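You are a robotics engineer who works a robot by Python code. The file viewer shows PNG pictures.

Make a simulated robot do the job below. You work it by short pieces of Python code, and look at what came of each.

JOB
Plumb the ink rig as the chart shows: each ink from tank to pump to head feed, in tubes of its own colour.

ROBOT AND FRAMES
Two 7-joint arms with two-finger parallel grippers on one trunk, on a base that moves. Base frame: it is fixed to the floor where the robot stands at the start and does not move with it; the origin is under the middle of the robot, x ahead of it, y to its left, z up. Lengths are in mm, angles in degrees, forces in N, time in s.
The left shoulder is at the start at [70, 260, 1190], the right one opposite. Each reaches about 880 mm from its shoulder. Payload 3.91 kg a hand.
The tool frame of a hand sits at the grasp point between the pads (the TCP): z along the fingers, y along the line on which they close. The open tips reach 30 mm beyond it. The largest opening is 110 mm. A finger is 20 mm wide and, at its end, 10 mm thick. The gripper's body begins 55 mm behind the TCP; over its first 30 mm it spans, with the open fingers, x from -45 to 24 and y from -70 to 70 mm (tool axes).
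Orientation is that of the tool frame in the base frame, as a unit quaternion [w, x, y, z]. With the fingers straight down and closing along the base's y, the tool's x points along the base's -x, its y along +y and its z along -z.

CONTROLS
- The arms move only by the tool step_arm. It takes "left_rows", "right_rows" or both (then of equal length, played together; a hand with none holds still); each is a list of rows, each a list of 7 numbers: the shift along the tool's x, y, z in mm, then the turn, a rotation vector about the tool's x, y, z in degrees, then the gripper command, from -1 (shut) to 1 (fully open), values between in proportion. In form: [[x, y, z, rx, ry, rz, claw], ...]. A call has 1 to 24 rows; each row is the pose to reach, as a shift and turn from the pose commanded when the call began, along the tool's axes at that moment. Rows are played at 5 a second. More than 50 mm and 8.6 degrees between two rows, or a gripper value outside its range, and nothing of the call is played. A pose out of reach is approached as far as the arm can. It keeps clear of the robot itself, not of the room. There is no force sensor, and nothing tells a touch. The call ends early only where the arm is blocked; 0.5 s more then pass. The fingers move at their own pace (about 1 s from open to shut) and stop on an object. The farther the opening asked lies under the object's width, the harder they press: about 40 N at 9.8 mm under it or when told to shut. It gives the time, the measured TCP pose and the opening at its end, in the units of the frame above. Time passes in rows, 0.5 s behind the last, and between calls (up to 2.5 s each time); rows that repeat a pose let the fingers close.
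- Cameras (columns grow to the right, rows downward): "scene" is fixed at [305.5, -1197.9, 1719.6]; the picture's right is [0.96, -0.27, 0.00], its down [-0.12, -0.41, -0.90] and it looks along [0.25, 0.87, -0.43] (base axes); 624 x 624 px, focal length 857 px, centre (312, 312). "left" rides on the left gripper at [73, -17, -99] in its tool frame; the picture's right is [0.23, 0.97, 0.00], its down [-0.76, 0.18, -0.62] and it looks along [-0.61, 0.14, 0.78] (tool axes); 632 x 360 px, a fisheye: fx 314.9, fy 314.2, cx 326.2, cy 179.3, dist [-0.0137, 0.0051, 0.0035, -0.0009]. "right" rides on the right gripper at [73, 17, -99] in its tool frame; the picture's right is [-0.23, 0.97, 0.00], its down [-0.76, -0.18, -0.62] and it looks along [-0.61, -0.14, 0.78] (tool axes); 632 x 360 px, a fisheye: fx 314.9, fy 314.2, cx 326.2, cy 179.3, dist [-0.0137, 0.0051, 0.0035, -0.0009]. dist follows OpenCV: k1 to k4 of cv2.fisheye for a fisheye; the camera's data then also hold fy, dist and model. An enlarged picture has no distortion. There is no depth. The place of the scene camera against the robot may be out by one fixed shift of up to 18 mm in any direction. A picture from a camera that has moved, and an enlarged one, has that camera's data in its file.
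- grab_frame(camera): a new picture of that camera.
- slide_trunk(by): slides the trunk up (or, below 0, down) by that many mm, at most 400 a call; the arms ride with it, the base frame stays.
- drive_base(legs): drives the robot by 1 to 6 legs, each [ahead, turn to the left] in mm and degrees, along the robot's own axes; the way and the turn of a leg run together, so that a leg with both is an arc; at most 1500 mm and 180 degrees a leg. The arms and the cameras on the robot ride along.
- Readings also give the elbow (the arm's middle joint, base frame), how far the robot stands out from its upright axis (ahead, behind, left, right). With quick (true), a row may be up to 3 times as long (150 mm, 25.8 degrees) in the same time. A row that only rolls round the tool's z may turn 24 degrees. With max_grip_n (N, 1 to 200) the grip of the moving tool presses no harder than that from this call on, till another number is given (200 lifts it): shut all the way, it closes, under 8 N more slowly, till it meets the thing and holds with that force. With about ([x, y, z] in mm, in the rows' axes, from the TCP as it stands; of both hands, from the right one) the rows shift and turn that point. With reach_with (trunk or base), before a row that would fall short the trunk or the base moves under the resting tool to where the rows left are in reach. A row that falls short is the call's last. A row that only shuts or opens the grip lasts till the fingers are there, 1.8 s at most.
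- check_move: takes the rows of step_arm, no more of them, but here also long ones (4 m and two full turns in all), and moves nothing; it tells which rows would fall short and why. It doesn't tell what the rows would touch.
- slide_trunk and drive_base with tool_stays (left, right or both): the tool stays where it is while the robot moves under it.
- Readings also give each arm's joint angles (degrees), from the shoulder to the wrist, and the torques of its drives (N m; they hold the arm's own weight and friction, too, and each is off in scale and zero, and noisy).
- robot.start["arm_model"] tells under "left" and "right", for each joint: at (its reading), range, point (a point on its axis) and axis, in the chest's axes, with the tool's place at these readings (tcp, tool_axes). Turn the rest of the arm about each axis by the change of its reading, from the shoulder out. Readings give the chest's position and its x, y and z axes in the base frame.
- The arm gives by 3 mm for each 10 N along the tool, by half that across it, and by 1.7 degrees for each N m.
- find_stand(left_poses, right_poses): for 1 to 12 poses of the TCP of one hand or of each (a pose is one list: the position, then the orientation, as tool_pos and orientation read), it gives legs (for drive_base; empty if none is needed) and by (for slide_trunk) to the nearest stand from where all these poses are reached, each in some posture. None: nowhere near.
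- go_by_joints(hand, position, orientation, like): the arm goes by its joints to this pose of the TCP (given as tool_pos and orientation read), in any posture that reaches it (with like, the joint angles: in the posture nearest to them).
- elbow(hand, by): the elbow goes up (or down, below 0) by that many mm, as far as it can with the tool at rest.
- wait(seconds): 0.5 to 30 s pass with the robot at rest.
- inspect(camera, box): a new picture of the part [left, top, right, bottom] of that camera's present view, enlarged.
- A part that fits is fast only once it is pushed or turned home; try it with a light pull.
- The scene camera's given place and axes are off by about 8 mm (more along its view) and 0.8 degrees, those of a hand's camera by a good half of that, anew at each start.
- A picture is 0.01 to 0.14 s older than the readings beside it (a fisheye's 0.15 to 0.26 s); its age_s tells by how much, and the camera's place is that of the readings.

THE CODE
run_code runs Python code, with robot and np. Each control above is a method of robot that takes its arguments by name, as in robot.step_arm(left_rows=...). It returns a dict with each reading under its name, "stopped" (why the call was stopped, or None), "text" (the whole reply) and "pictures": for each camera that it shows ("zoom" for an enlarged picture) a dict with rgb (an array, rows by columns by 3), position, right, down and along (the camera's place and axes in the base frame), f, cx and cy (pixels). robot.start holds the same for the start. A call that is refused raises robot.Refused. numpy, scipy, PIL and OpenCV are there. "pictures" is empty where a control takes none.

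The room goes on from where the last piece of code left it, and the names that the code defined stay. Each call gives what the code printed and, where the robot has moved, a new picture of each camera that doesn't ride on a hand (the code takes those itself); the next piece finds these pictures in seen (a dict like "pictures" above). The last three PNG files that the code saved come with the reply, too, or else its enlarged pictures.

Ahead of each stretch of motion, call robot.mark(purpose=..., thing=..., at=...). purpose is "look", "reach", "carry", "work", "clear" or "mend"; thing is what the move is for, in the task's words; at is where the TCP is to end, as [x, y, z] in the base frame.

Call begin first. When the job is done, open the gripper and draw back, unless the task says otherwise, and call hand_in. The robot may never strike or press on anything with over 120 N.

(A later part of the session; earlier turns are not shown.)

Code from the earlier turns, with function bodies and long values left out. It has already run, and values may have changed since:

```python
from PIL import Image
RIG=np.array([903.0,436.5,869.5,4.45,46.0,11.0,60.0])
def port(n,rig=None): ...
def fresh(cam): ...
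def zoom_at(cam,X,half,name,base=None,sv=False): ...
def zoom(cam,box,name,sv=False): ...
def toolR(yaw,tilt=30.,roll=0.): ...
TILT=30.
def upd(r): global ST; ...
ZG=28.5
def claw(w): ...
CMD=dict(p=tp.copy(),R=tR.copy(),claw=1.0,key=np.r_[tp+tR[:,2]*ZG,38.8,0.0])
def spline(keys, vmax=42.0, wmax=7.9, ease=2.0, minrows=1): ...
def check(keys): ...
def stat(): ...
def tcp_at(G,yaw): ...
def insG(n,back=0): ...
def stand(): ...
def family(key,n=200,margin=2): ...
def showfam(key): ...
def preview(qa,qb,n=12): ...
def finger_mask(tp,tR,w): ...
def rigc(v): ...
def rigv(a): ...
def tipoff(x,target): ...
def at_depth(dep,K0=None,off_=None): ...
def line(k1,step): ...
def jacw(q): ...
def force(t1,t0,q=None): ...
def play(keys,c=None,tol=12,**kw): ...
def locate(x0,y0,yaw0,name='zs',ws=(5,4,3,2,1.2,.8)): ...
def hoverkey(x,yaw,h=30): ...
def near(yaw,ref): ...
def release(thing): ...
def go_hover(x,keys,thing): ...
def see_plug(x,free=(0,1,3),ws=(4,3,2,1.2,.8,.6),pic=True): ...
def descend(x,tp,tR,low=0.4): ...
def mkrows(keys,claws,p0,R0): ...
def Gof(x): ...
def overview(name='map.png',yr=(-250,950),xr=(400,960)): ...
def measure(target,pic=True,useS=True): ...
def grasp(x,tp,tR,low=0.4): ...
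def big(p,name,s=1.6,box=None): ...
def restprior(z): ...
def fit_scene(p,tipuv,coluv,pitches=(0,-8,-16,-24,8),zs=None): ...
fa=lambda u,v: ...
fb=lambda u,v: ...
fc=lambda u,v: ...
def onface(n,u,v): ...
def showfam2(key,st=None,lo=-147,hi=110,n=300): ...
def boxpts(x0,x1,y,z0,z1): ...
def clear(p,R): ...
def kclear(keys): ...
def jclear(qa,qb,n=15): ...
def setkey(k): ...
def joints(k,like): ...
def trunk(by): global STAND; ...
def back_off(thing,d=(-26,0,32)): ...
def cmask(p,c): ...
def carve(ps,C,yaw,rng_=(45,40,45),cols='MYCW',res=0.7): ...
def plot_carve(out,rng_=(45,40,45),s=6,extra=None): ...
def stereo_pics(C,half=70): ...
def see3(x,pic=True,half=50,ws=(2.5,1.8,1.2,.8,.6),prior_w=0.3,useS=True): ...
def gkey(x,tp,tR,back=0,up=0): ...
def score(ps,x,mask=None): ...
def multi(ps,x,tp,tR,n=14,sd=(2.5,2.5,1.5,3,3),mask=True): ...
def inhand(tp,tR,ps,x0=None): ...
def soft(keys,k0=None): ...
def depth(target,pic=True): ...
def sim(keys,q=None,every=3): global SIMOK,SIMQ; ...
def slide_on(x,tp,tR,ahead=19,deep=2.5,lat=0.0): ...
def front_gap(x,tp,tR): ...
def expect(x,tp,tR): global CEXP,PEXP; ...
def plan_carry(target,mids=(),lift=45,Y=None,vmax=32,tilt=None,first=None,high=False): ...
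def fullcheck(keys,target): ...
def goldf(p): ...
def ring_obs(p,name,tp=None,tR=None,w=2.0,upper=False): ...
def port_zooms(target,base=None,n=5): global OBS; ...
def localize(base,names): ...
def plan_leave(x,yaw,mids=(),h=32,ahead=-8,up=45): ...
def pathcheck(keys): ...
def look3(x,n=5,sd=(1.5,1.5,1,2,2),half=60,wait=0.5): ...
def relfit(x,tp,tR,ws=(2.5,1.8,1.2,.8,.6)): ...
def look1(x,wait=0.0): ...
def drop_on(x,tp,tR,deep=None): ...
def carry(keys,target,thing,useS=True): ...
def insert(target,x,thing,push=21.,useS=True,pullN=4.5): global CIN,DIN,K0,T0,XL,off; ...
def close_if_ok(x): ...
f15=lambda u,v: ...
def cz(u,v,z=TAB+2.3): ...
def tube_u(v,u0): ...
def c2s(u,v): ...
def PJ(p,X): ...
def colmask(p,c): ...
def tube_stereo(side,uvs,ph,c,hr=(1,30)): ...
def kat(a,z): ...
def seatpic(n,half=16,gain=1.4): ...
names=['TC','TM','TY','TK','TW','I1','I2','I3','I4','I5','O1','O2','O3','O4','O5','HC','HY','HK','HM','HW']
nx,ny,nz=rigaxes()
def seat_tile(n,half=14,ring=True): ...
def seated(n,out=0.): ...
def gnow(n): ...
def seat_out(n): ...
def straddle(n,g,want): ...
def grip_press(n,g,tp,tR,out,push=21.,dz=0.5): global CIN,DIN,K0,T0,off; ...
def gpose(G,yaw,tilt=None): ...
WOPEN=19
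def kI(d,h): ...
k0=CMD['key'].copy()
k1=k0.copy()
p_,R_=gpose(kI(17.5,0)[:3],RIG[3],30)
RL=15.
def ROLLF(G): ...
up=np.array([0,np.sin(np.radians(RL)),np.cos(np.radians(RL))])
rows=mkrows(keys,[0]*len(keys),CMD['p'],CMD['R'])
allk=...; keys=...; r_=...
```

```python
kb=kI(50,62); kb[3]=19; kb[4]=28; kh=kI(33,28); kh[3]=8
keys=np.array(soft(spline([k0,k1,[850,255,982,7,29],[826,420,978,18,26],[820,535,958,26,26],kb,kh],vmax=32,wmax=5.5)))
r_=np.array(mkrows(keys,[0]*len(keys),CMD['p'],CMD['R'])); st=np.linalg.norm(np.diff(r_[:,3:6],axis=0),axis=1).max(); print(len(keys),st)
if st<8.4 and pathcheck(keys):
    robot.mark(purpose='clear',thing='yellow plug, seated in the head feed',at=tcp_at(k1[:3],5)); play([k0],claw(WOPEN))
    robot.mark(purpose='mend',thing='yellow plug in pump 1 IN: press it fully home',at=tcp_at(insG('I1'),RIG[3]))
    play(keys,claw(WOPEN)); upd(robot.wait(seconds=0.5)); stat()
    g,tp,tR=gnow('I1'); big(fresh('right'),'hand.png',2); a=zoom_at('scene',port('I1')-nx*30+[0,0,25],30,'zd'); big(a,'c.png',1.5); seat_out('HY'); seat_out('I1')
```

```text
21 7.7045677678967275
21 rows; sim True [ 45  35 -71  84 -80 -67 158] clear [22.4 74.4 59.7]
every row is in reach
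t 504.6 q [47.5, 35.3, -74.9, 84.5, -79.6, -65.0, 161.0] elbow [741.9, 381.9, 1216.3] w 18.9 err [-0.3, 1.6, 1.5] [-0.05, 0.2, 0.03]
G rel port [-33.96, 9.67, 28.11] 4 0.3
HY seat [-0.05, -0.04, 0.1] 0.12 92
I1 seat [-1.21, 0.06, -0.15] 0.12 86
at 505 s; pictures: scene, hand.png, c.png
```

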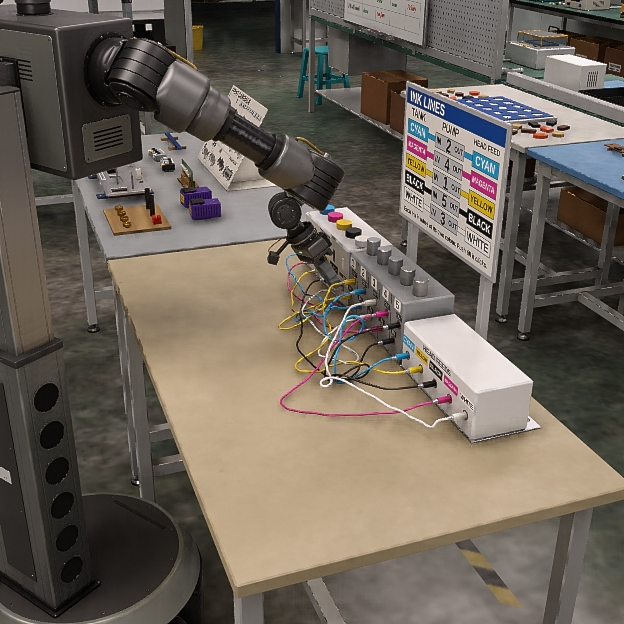

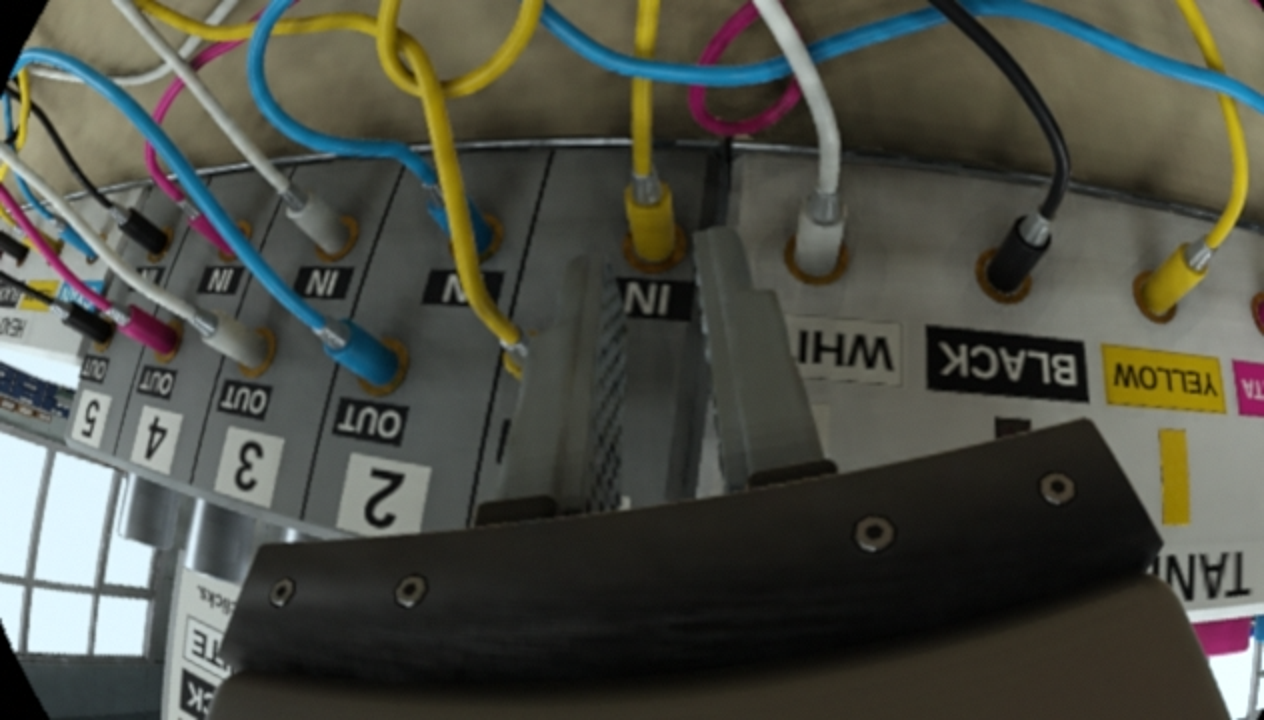

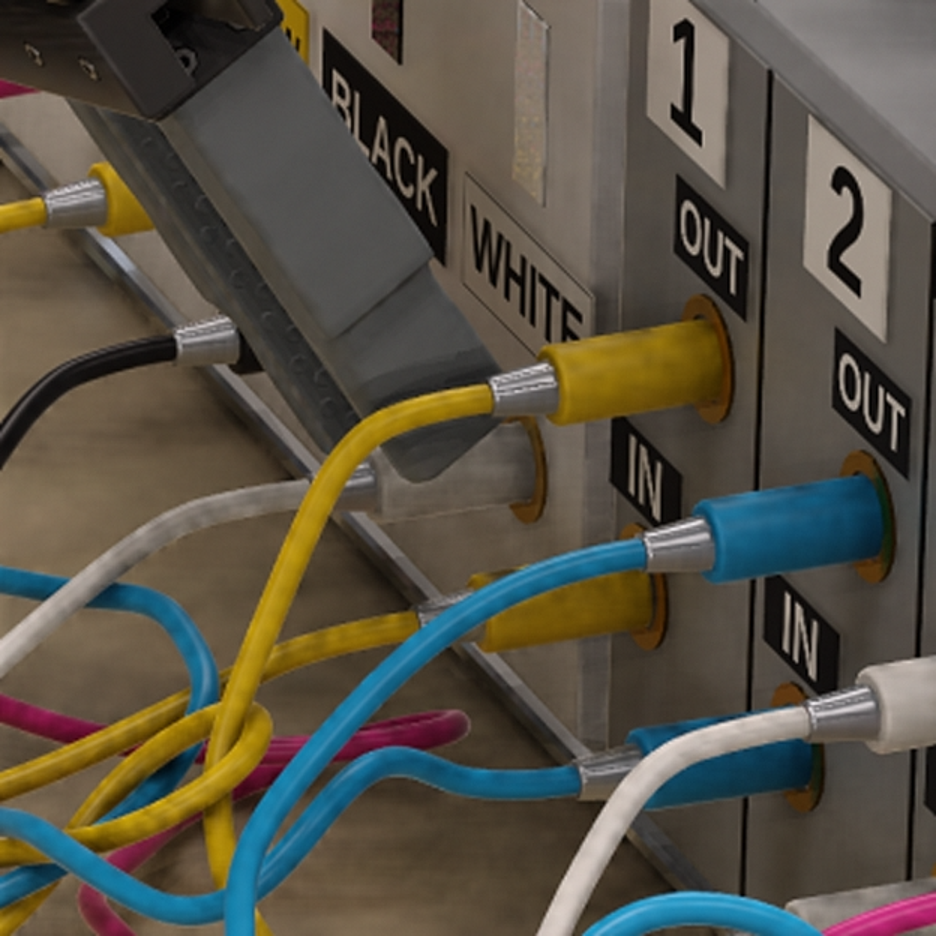

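```python
k0=CMD['key'].copy(); k1=k0.copy(); k1[:3]+=rigv(np.array([-17.3,0.2,-0.8])-g); k1[3]=RIG[3]
play(soft([k0+(k1-k0)*a for a in (0.3,0.7,1)])); upd(robot.wait(seconds=0.5)); stat(); g,tp,tR=gnow('I1')
if abs(g[1])<3 and -20.5<g[0]<-15 and -3<g[2]<1: print(grip_press('I1',g,tp,tR,1.2,dz=0.3))
Image.fromarray(seat_tile('I1',16)).resize((624*2,260*2),Image.BICUBIC).save('a.png')
```

```text
t 506.1 q [46.9, 35.6, -77.6, 78.0, -66.8, -62.8, 151.7] elbow [743.3, 377.7, 1209.2] w 18.9 err [-1.0, 1.0, 2.2] [-0.11, 0.12, 0.25]
G rel port [-17.78, -1.19, -0.01] 4 0.2
t 506.7 q [46.9, 35.2, -77.3, 77.4, -67.2, -62.9, 152.1] elbow [740.2, 381.4, 1210.8] w 10.8 err [-0.5, 0.8, 2.1] [-0.1, 0.19, -0.24]
G rel port [-17.58, 0.28, -0.42] 3 0.3
in tool [-3.5 -0.4 30.1]
tip-port [ 9.66  0.02 -0.14] pitch -1.05 | F [20.97  1.36 -5.1 ] ports 2 0.3
True
at 508 s; pictures: scene, t.png, a.png
```

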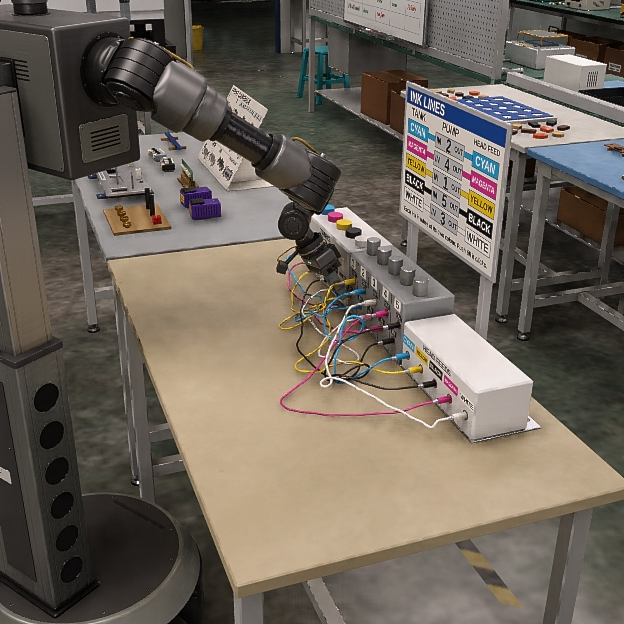

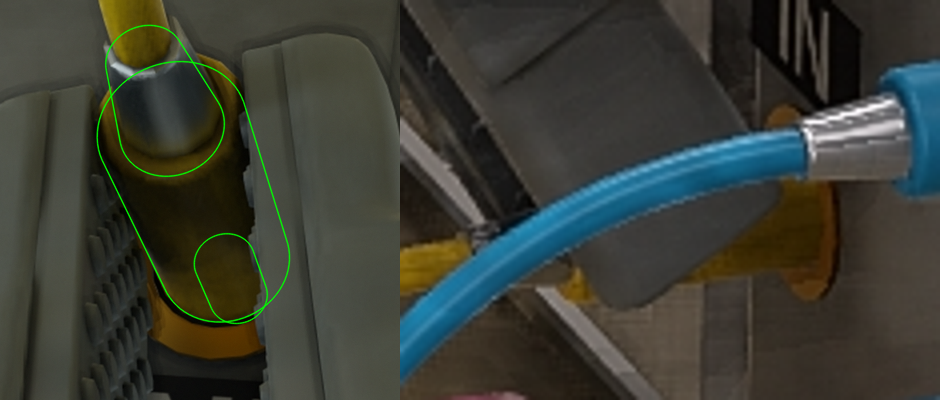

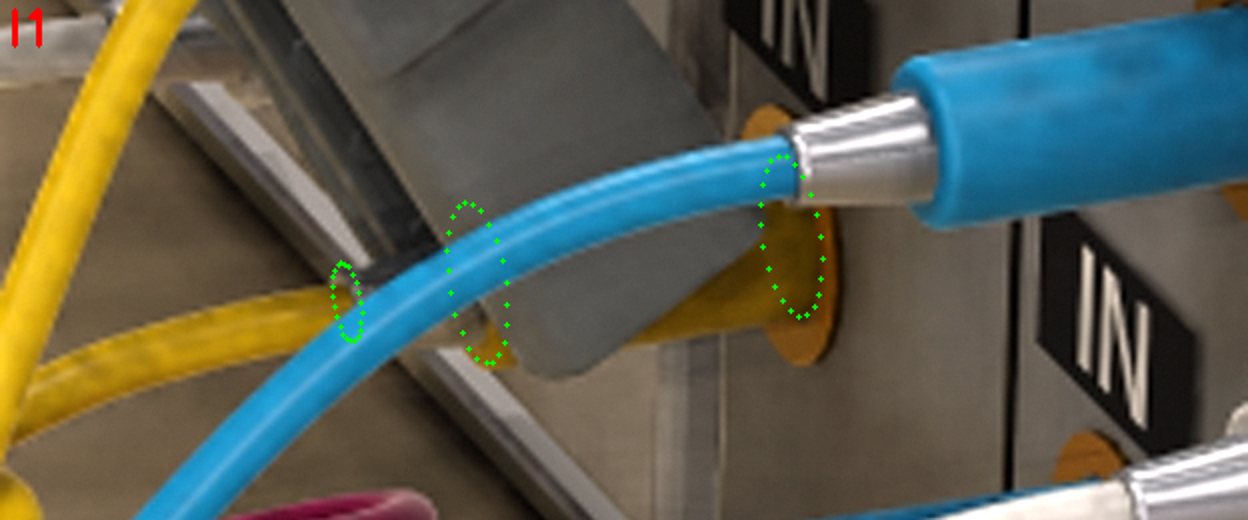

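```python
play([at_depth(d) for d in [15,10,7.4]],tol=18); d=depth('I1')
Image.fromarray(seat_tile('I1',16)).resize((624*2,260*2),Image.BICUBIC).save('a.png')
```

```text
tip-port [9.49 0.06 0.08] pitch 0.21 | F [-5.35 -0.49  2.83] ports 2 0.3
at 509 s; pictures: scene, t.png, a.png
```

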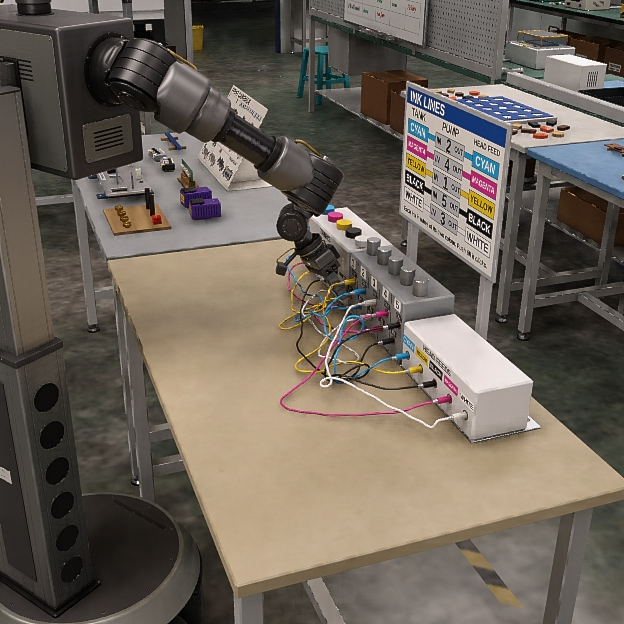

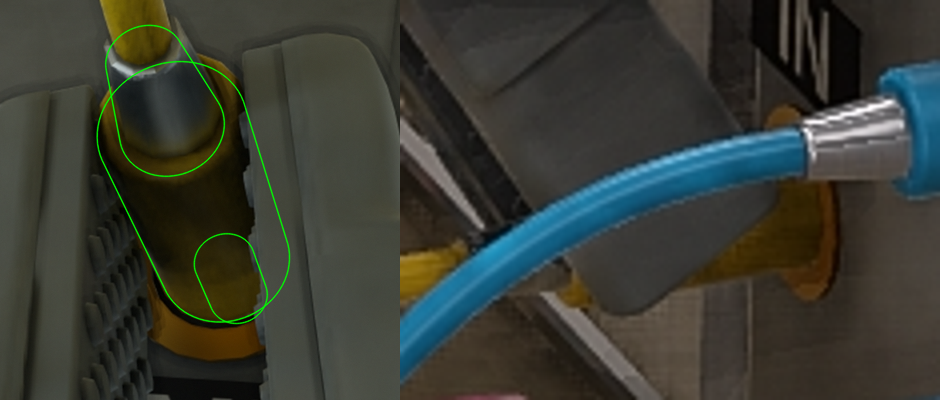

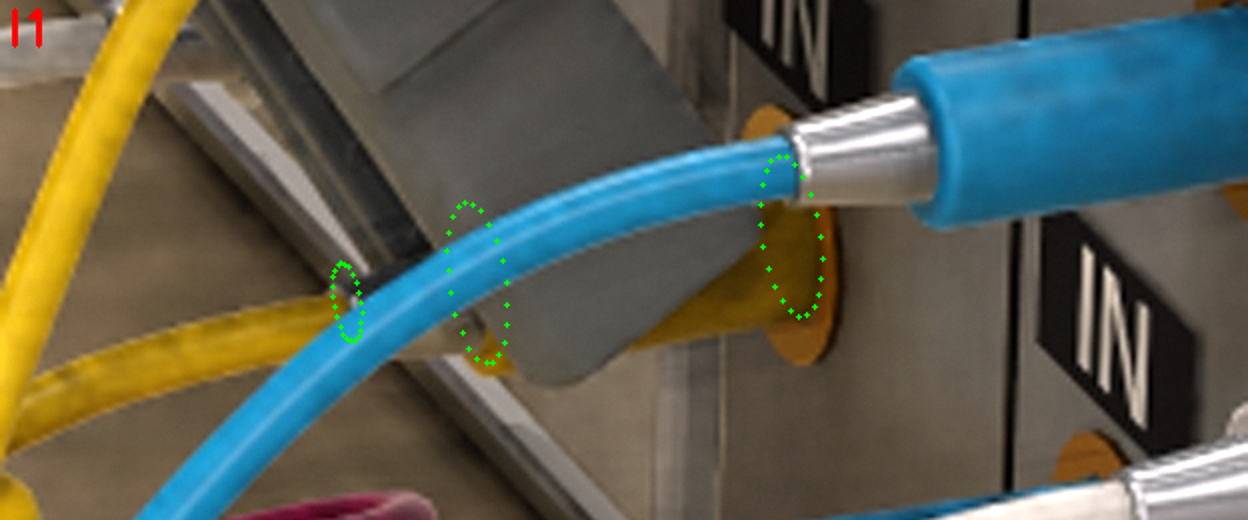

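```python
k0=CMD['key'].copy(); k0[:3]+=rigv([2.3,0,0]); kh=kI(33,28); kh[3]=8
kend=np.r_[620,590,975,55,22]
keys=np.array(soft(spline([k0,kh,kb,[775,590,962,34,25],kend],vmax=34,wmax=5.5))); print(np.round(keys).astype(int))
r_=np.array(mkrows(keys,[0]*len(keys),CMD['p'],CMD['R'])); st=np.linalg.norm(np.diff(r_[:,3:6],axis=0),axis=1).max(); print(len(keys),st)
if st<8.4 and pathcheck(keys):
    robot.mark(purpose='clear',thing='yellow plug, seated in pump 1 IN',at=tcp_at(kend[:3],55)); play([k0],claw(WOPEN))
    play(keys,[claw(WOPEN) if k[0]>790 else 1.0 for k in keys]); stat()
    for n in names: seat_out(n)
    a=zoom('scene',[265,225,485,445],'ze'); big(a,'c.png',1.8)
```

```text
[[866 564 870   5  30]
 [853 568 890   8  30]
 [843 572 910  13  29]
 [836 575 922  18  28]
 [823 580 936  23  27]
 [803 586 951  28  26]
 [779 590 961  33  25]
 [751 590 966  38  24]
 [719 590 970  43  23]
 [686 590 973  48  23]
 [653 590 975  52  22]
 [628 590 975  54  22]
 [620 590 975  55  22]
 [620 590 975  55  22]]
14 7.027356948709961
14 rows; sim True [  60   38 -100  137  -84  -59  171] clear [ 33.5 105.5  90.3]
every row is in reach
t 512.6 q [65.9, 36.0, -109.9, 136.6, -77.0, -59.9, 172.0] elbow [780.5, 407.4, 1288.3] w 109.5 err [-0.9, -0.6, -0.4] [-0.16, -0.15, -0.24]
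TC seat [-0.08, -0.04, -0.0] 0.09 91
TM seat [-0.36, -0.01, -0.46] 0.12 92
TY seat [0.24, -0.06, -0.66] 0.14 79
TK seat [-0.1, -0.03, -0.15] 0.08 92
TW seat [-0.04, -0.04, 0.11] 0.11 75
I1 seat [0.08, -0.05, -0.75] 0.17 89
I2 seat [0.31, -0.07, 0.34] 0.11 91
I3 seat [-0.04, -0.04, 0.04] 0.2 88
I4 seat [-0.34, -0.01, 0.27] 0.08 92
I5 seat [0.18, -0.06, -0.56] 0.18 92
O1 seat [-0.16, -0.03, -0.23] 0.12 83
O2 seat [-0.07, -0.04, -0.06] 0.07 92
O3 seat [0.04, -0.05, -0.3] 0.17 92
O4 seat [0.09, -0.05, -0.17] 0.07 92
O5 seat [-0.04, -0.04, -0.24] 0.09 92
HC seat [0.05, -0.05, -0.06] 0.1 92
HY seat [-0.07, -0.04, 0.11] 0.11 93
HK seat [-0.16, -0.03, 0.16] 0.05 92
HM seat [0.07, -0.05, -0.02] 0.07 92
HW seat [0.09, -0.05, 0.25] 0.11 74
at 513 s; pictures: scene, c.png
```

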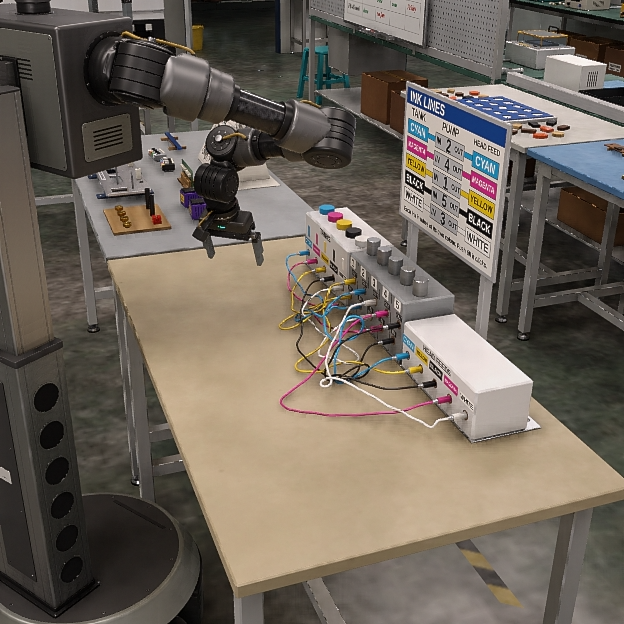

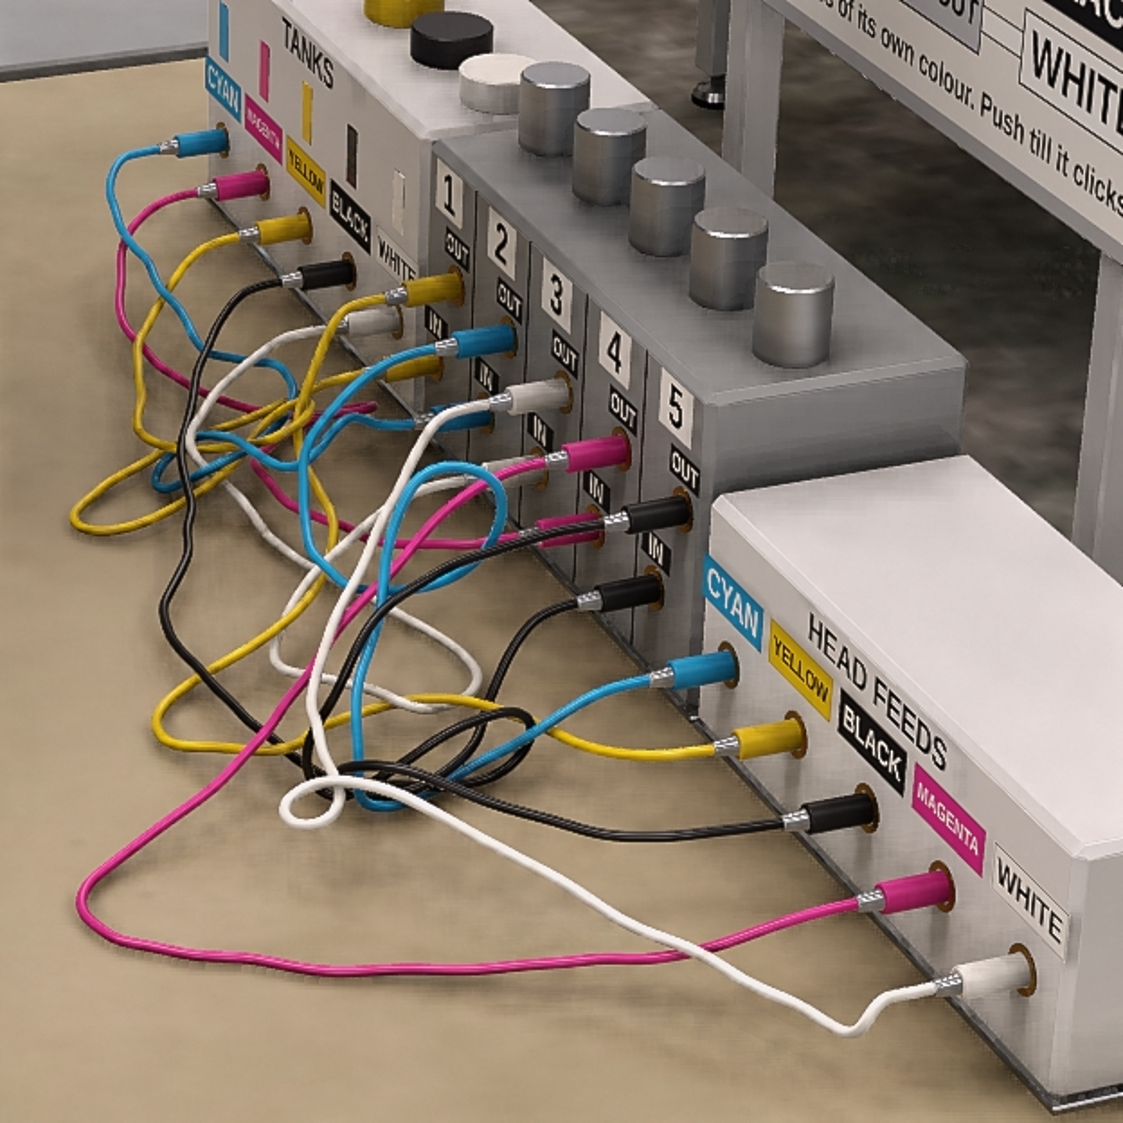

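Request:
hand_in()

```text
Handed in.
```

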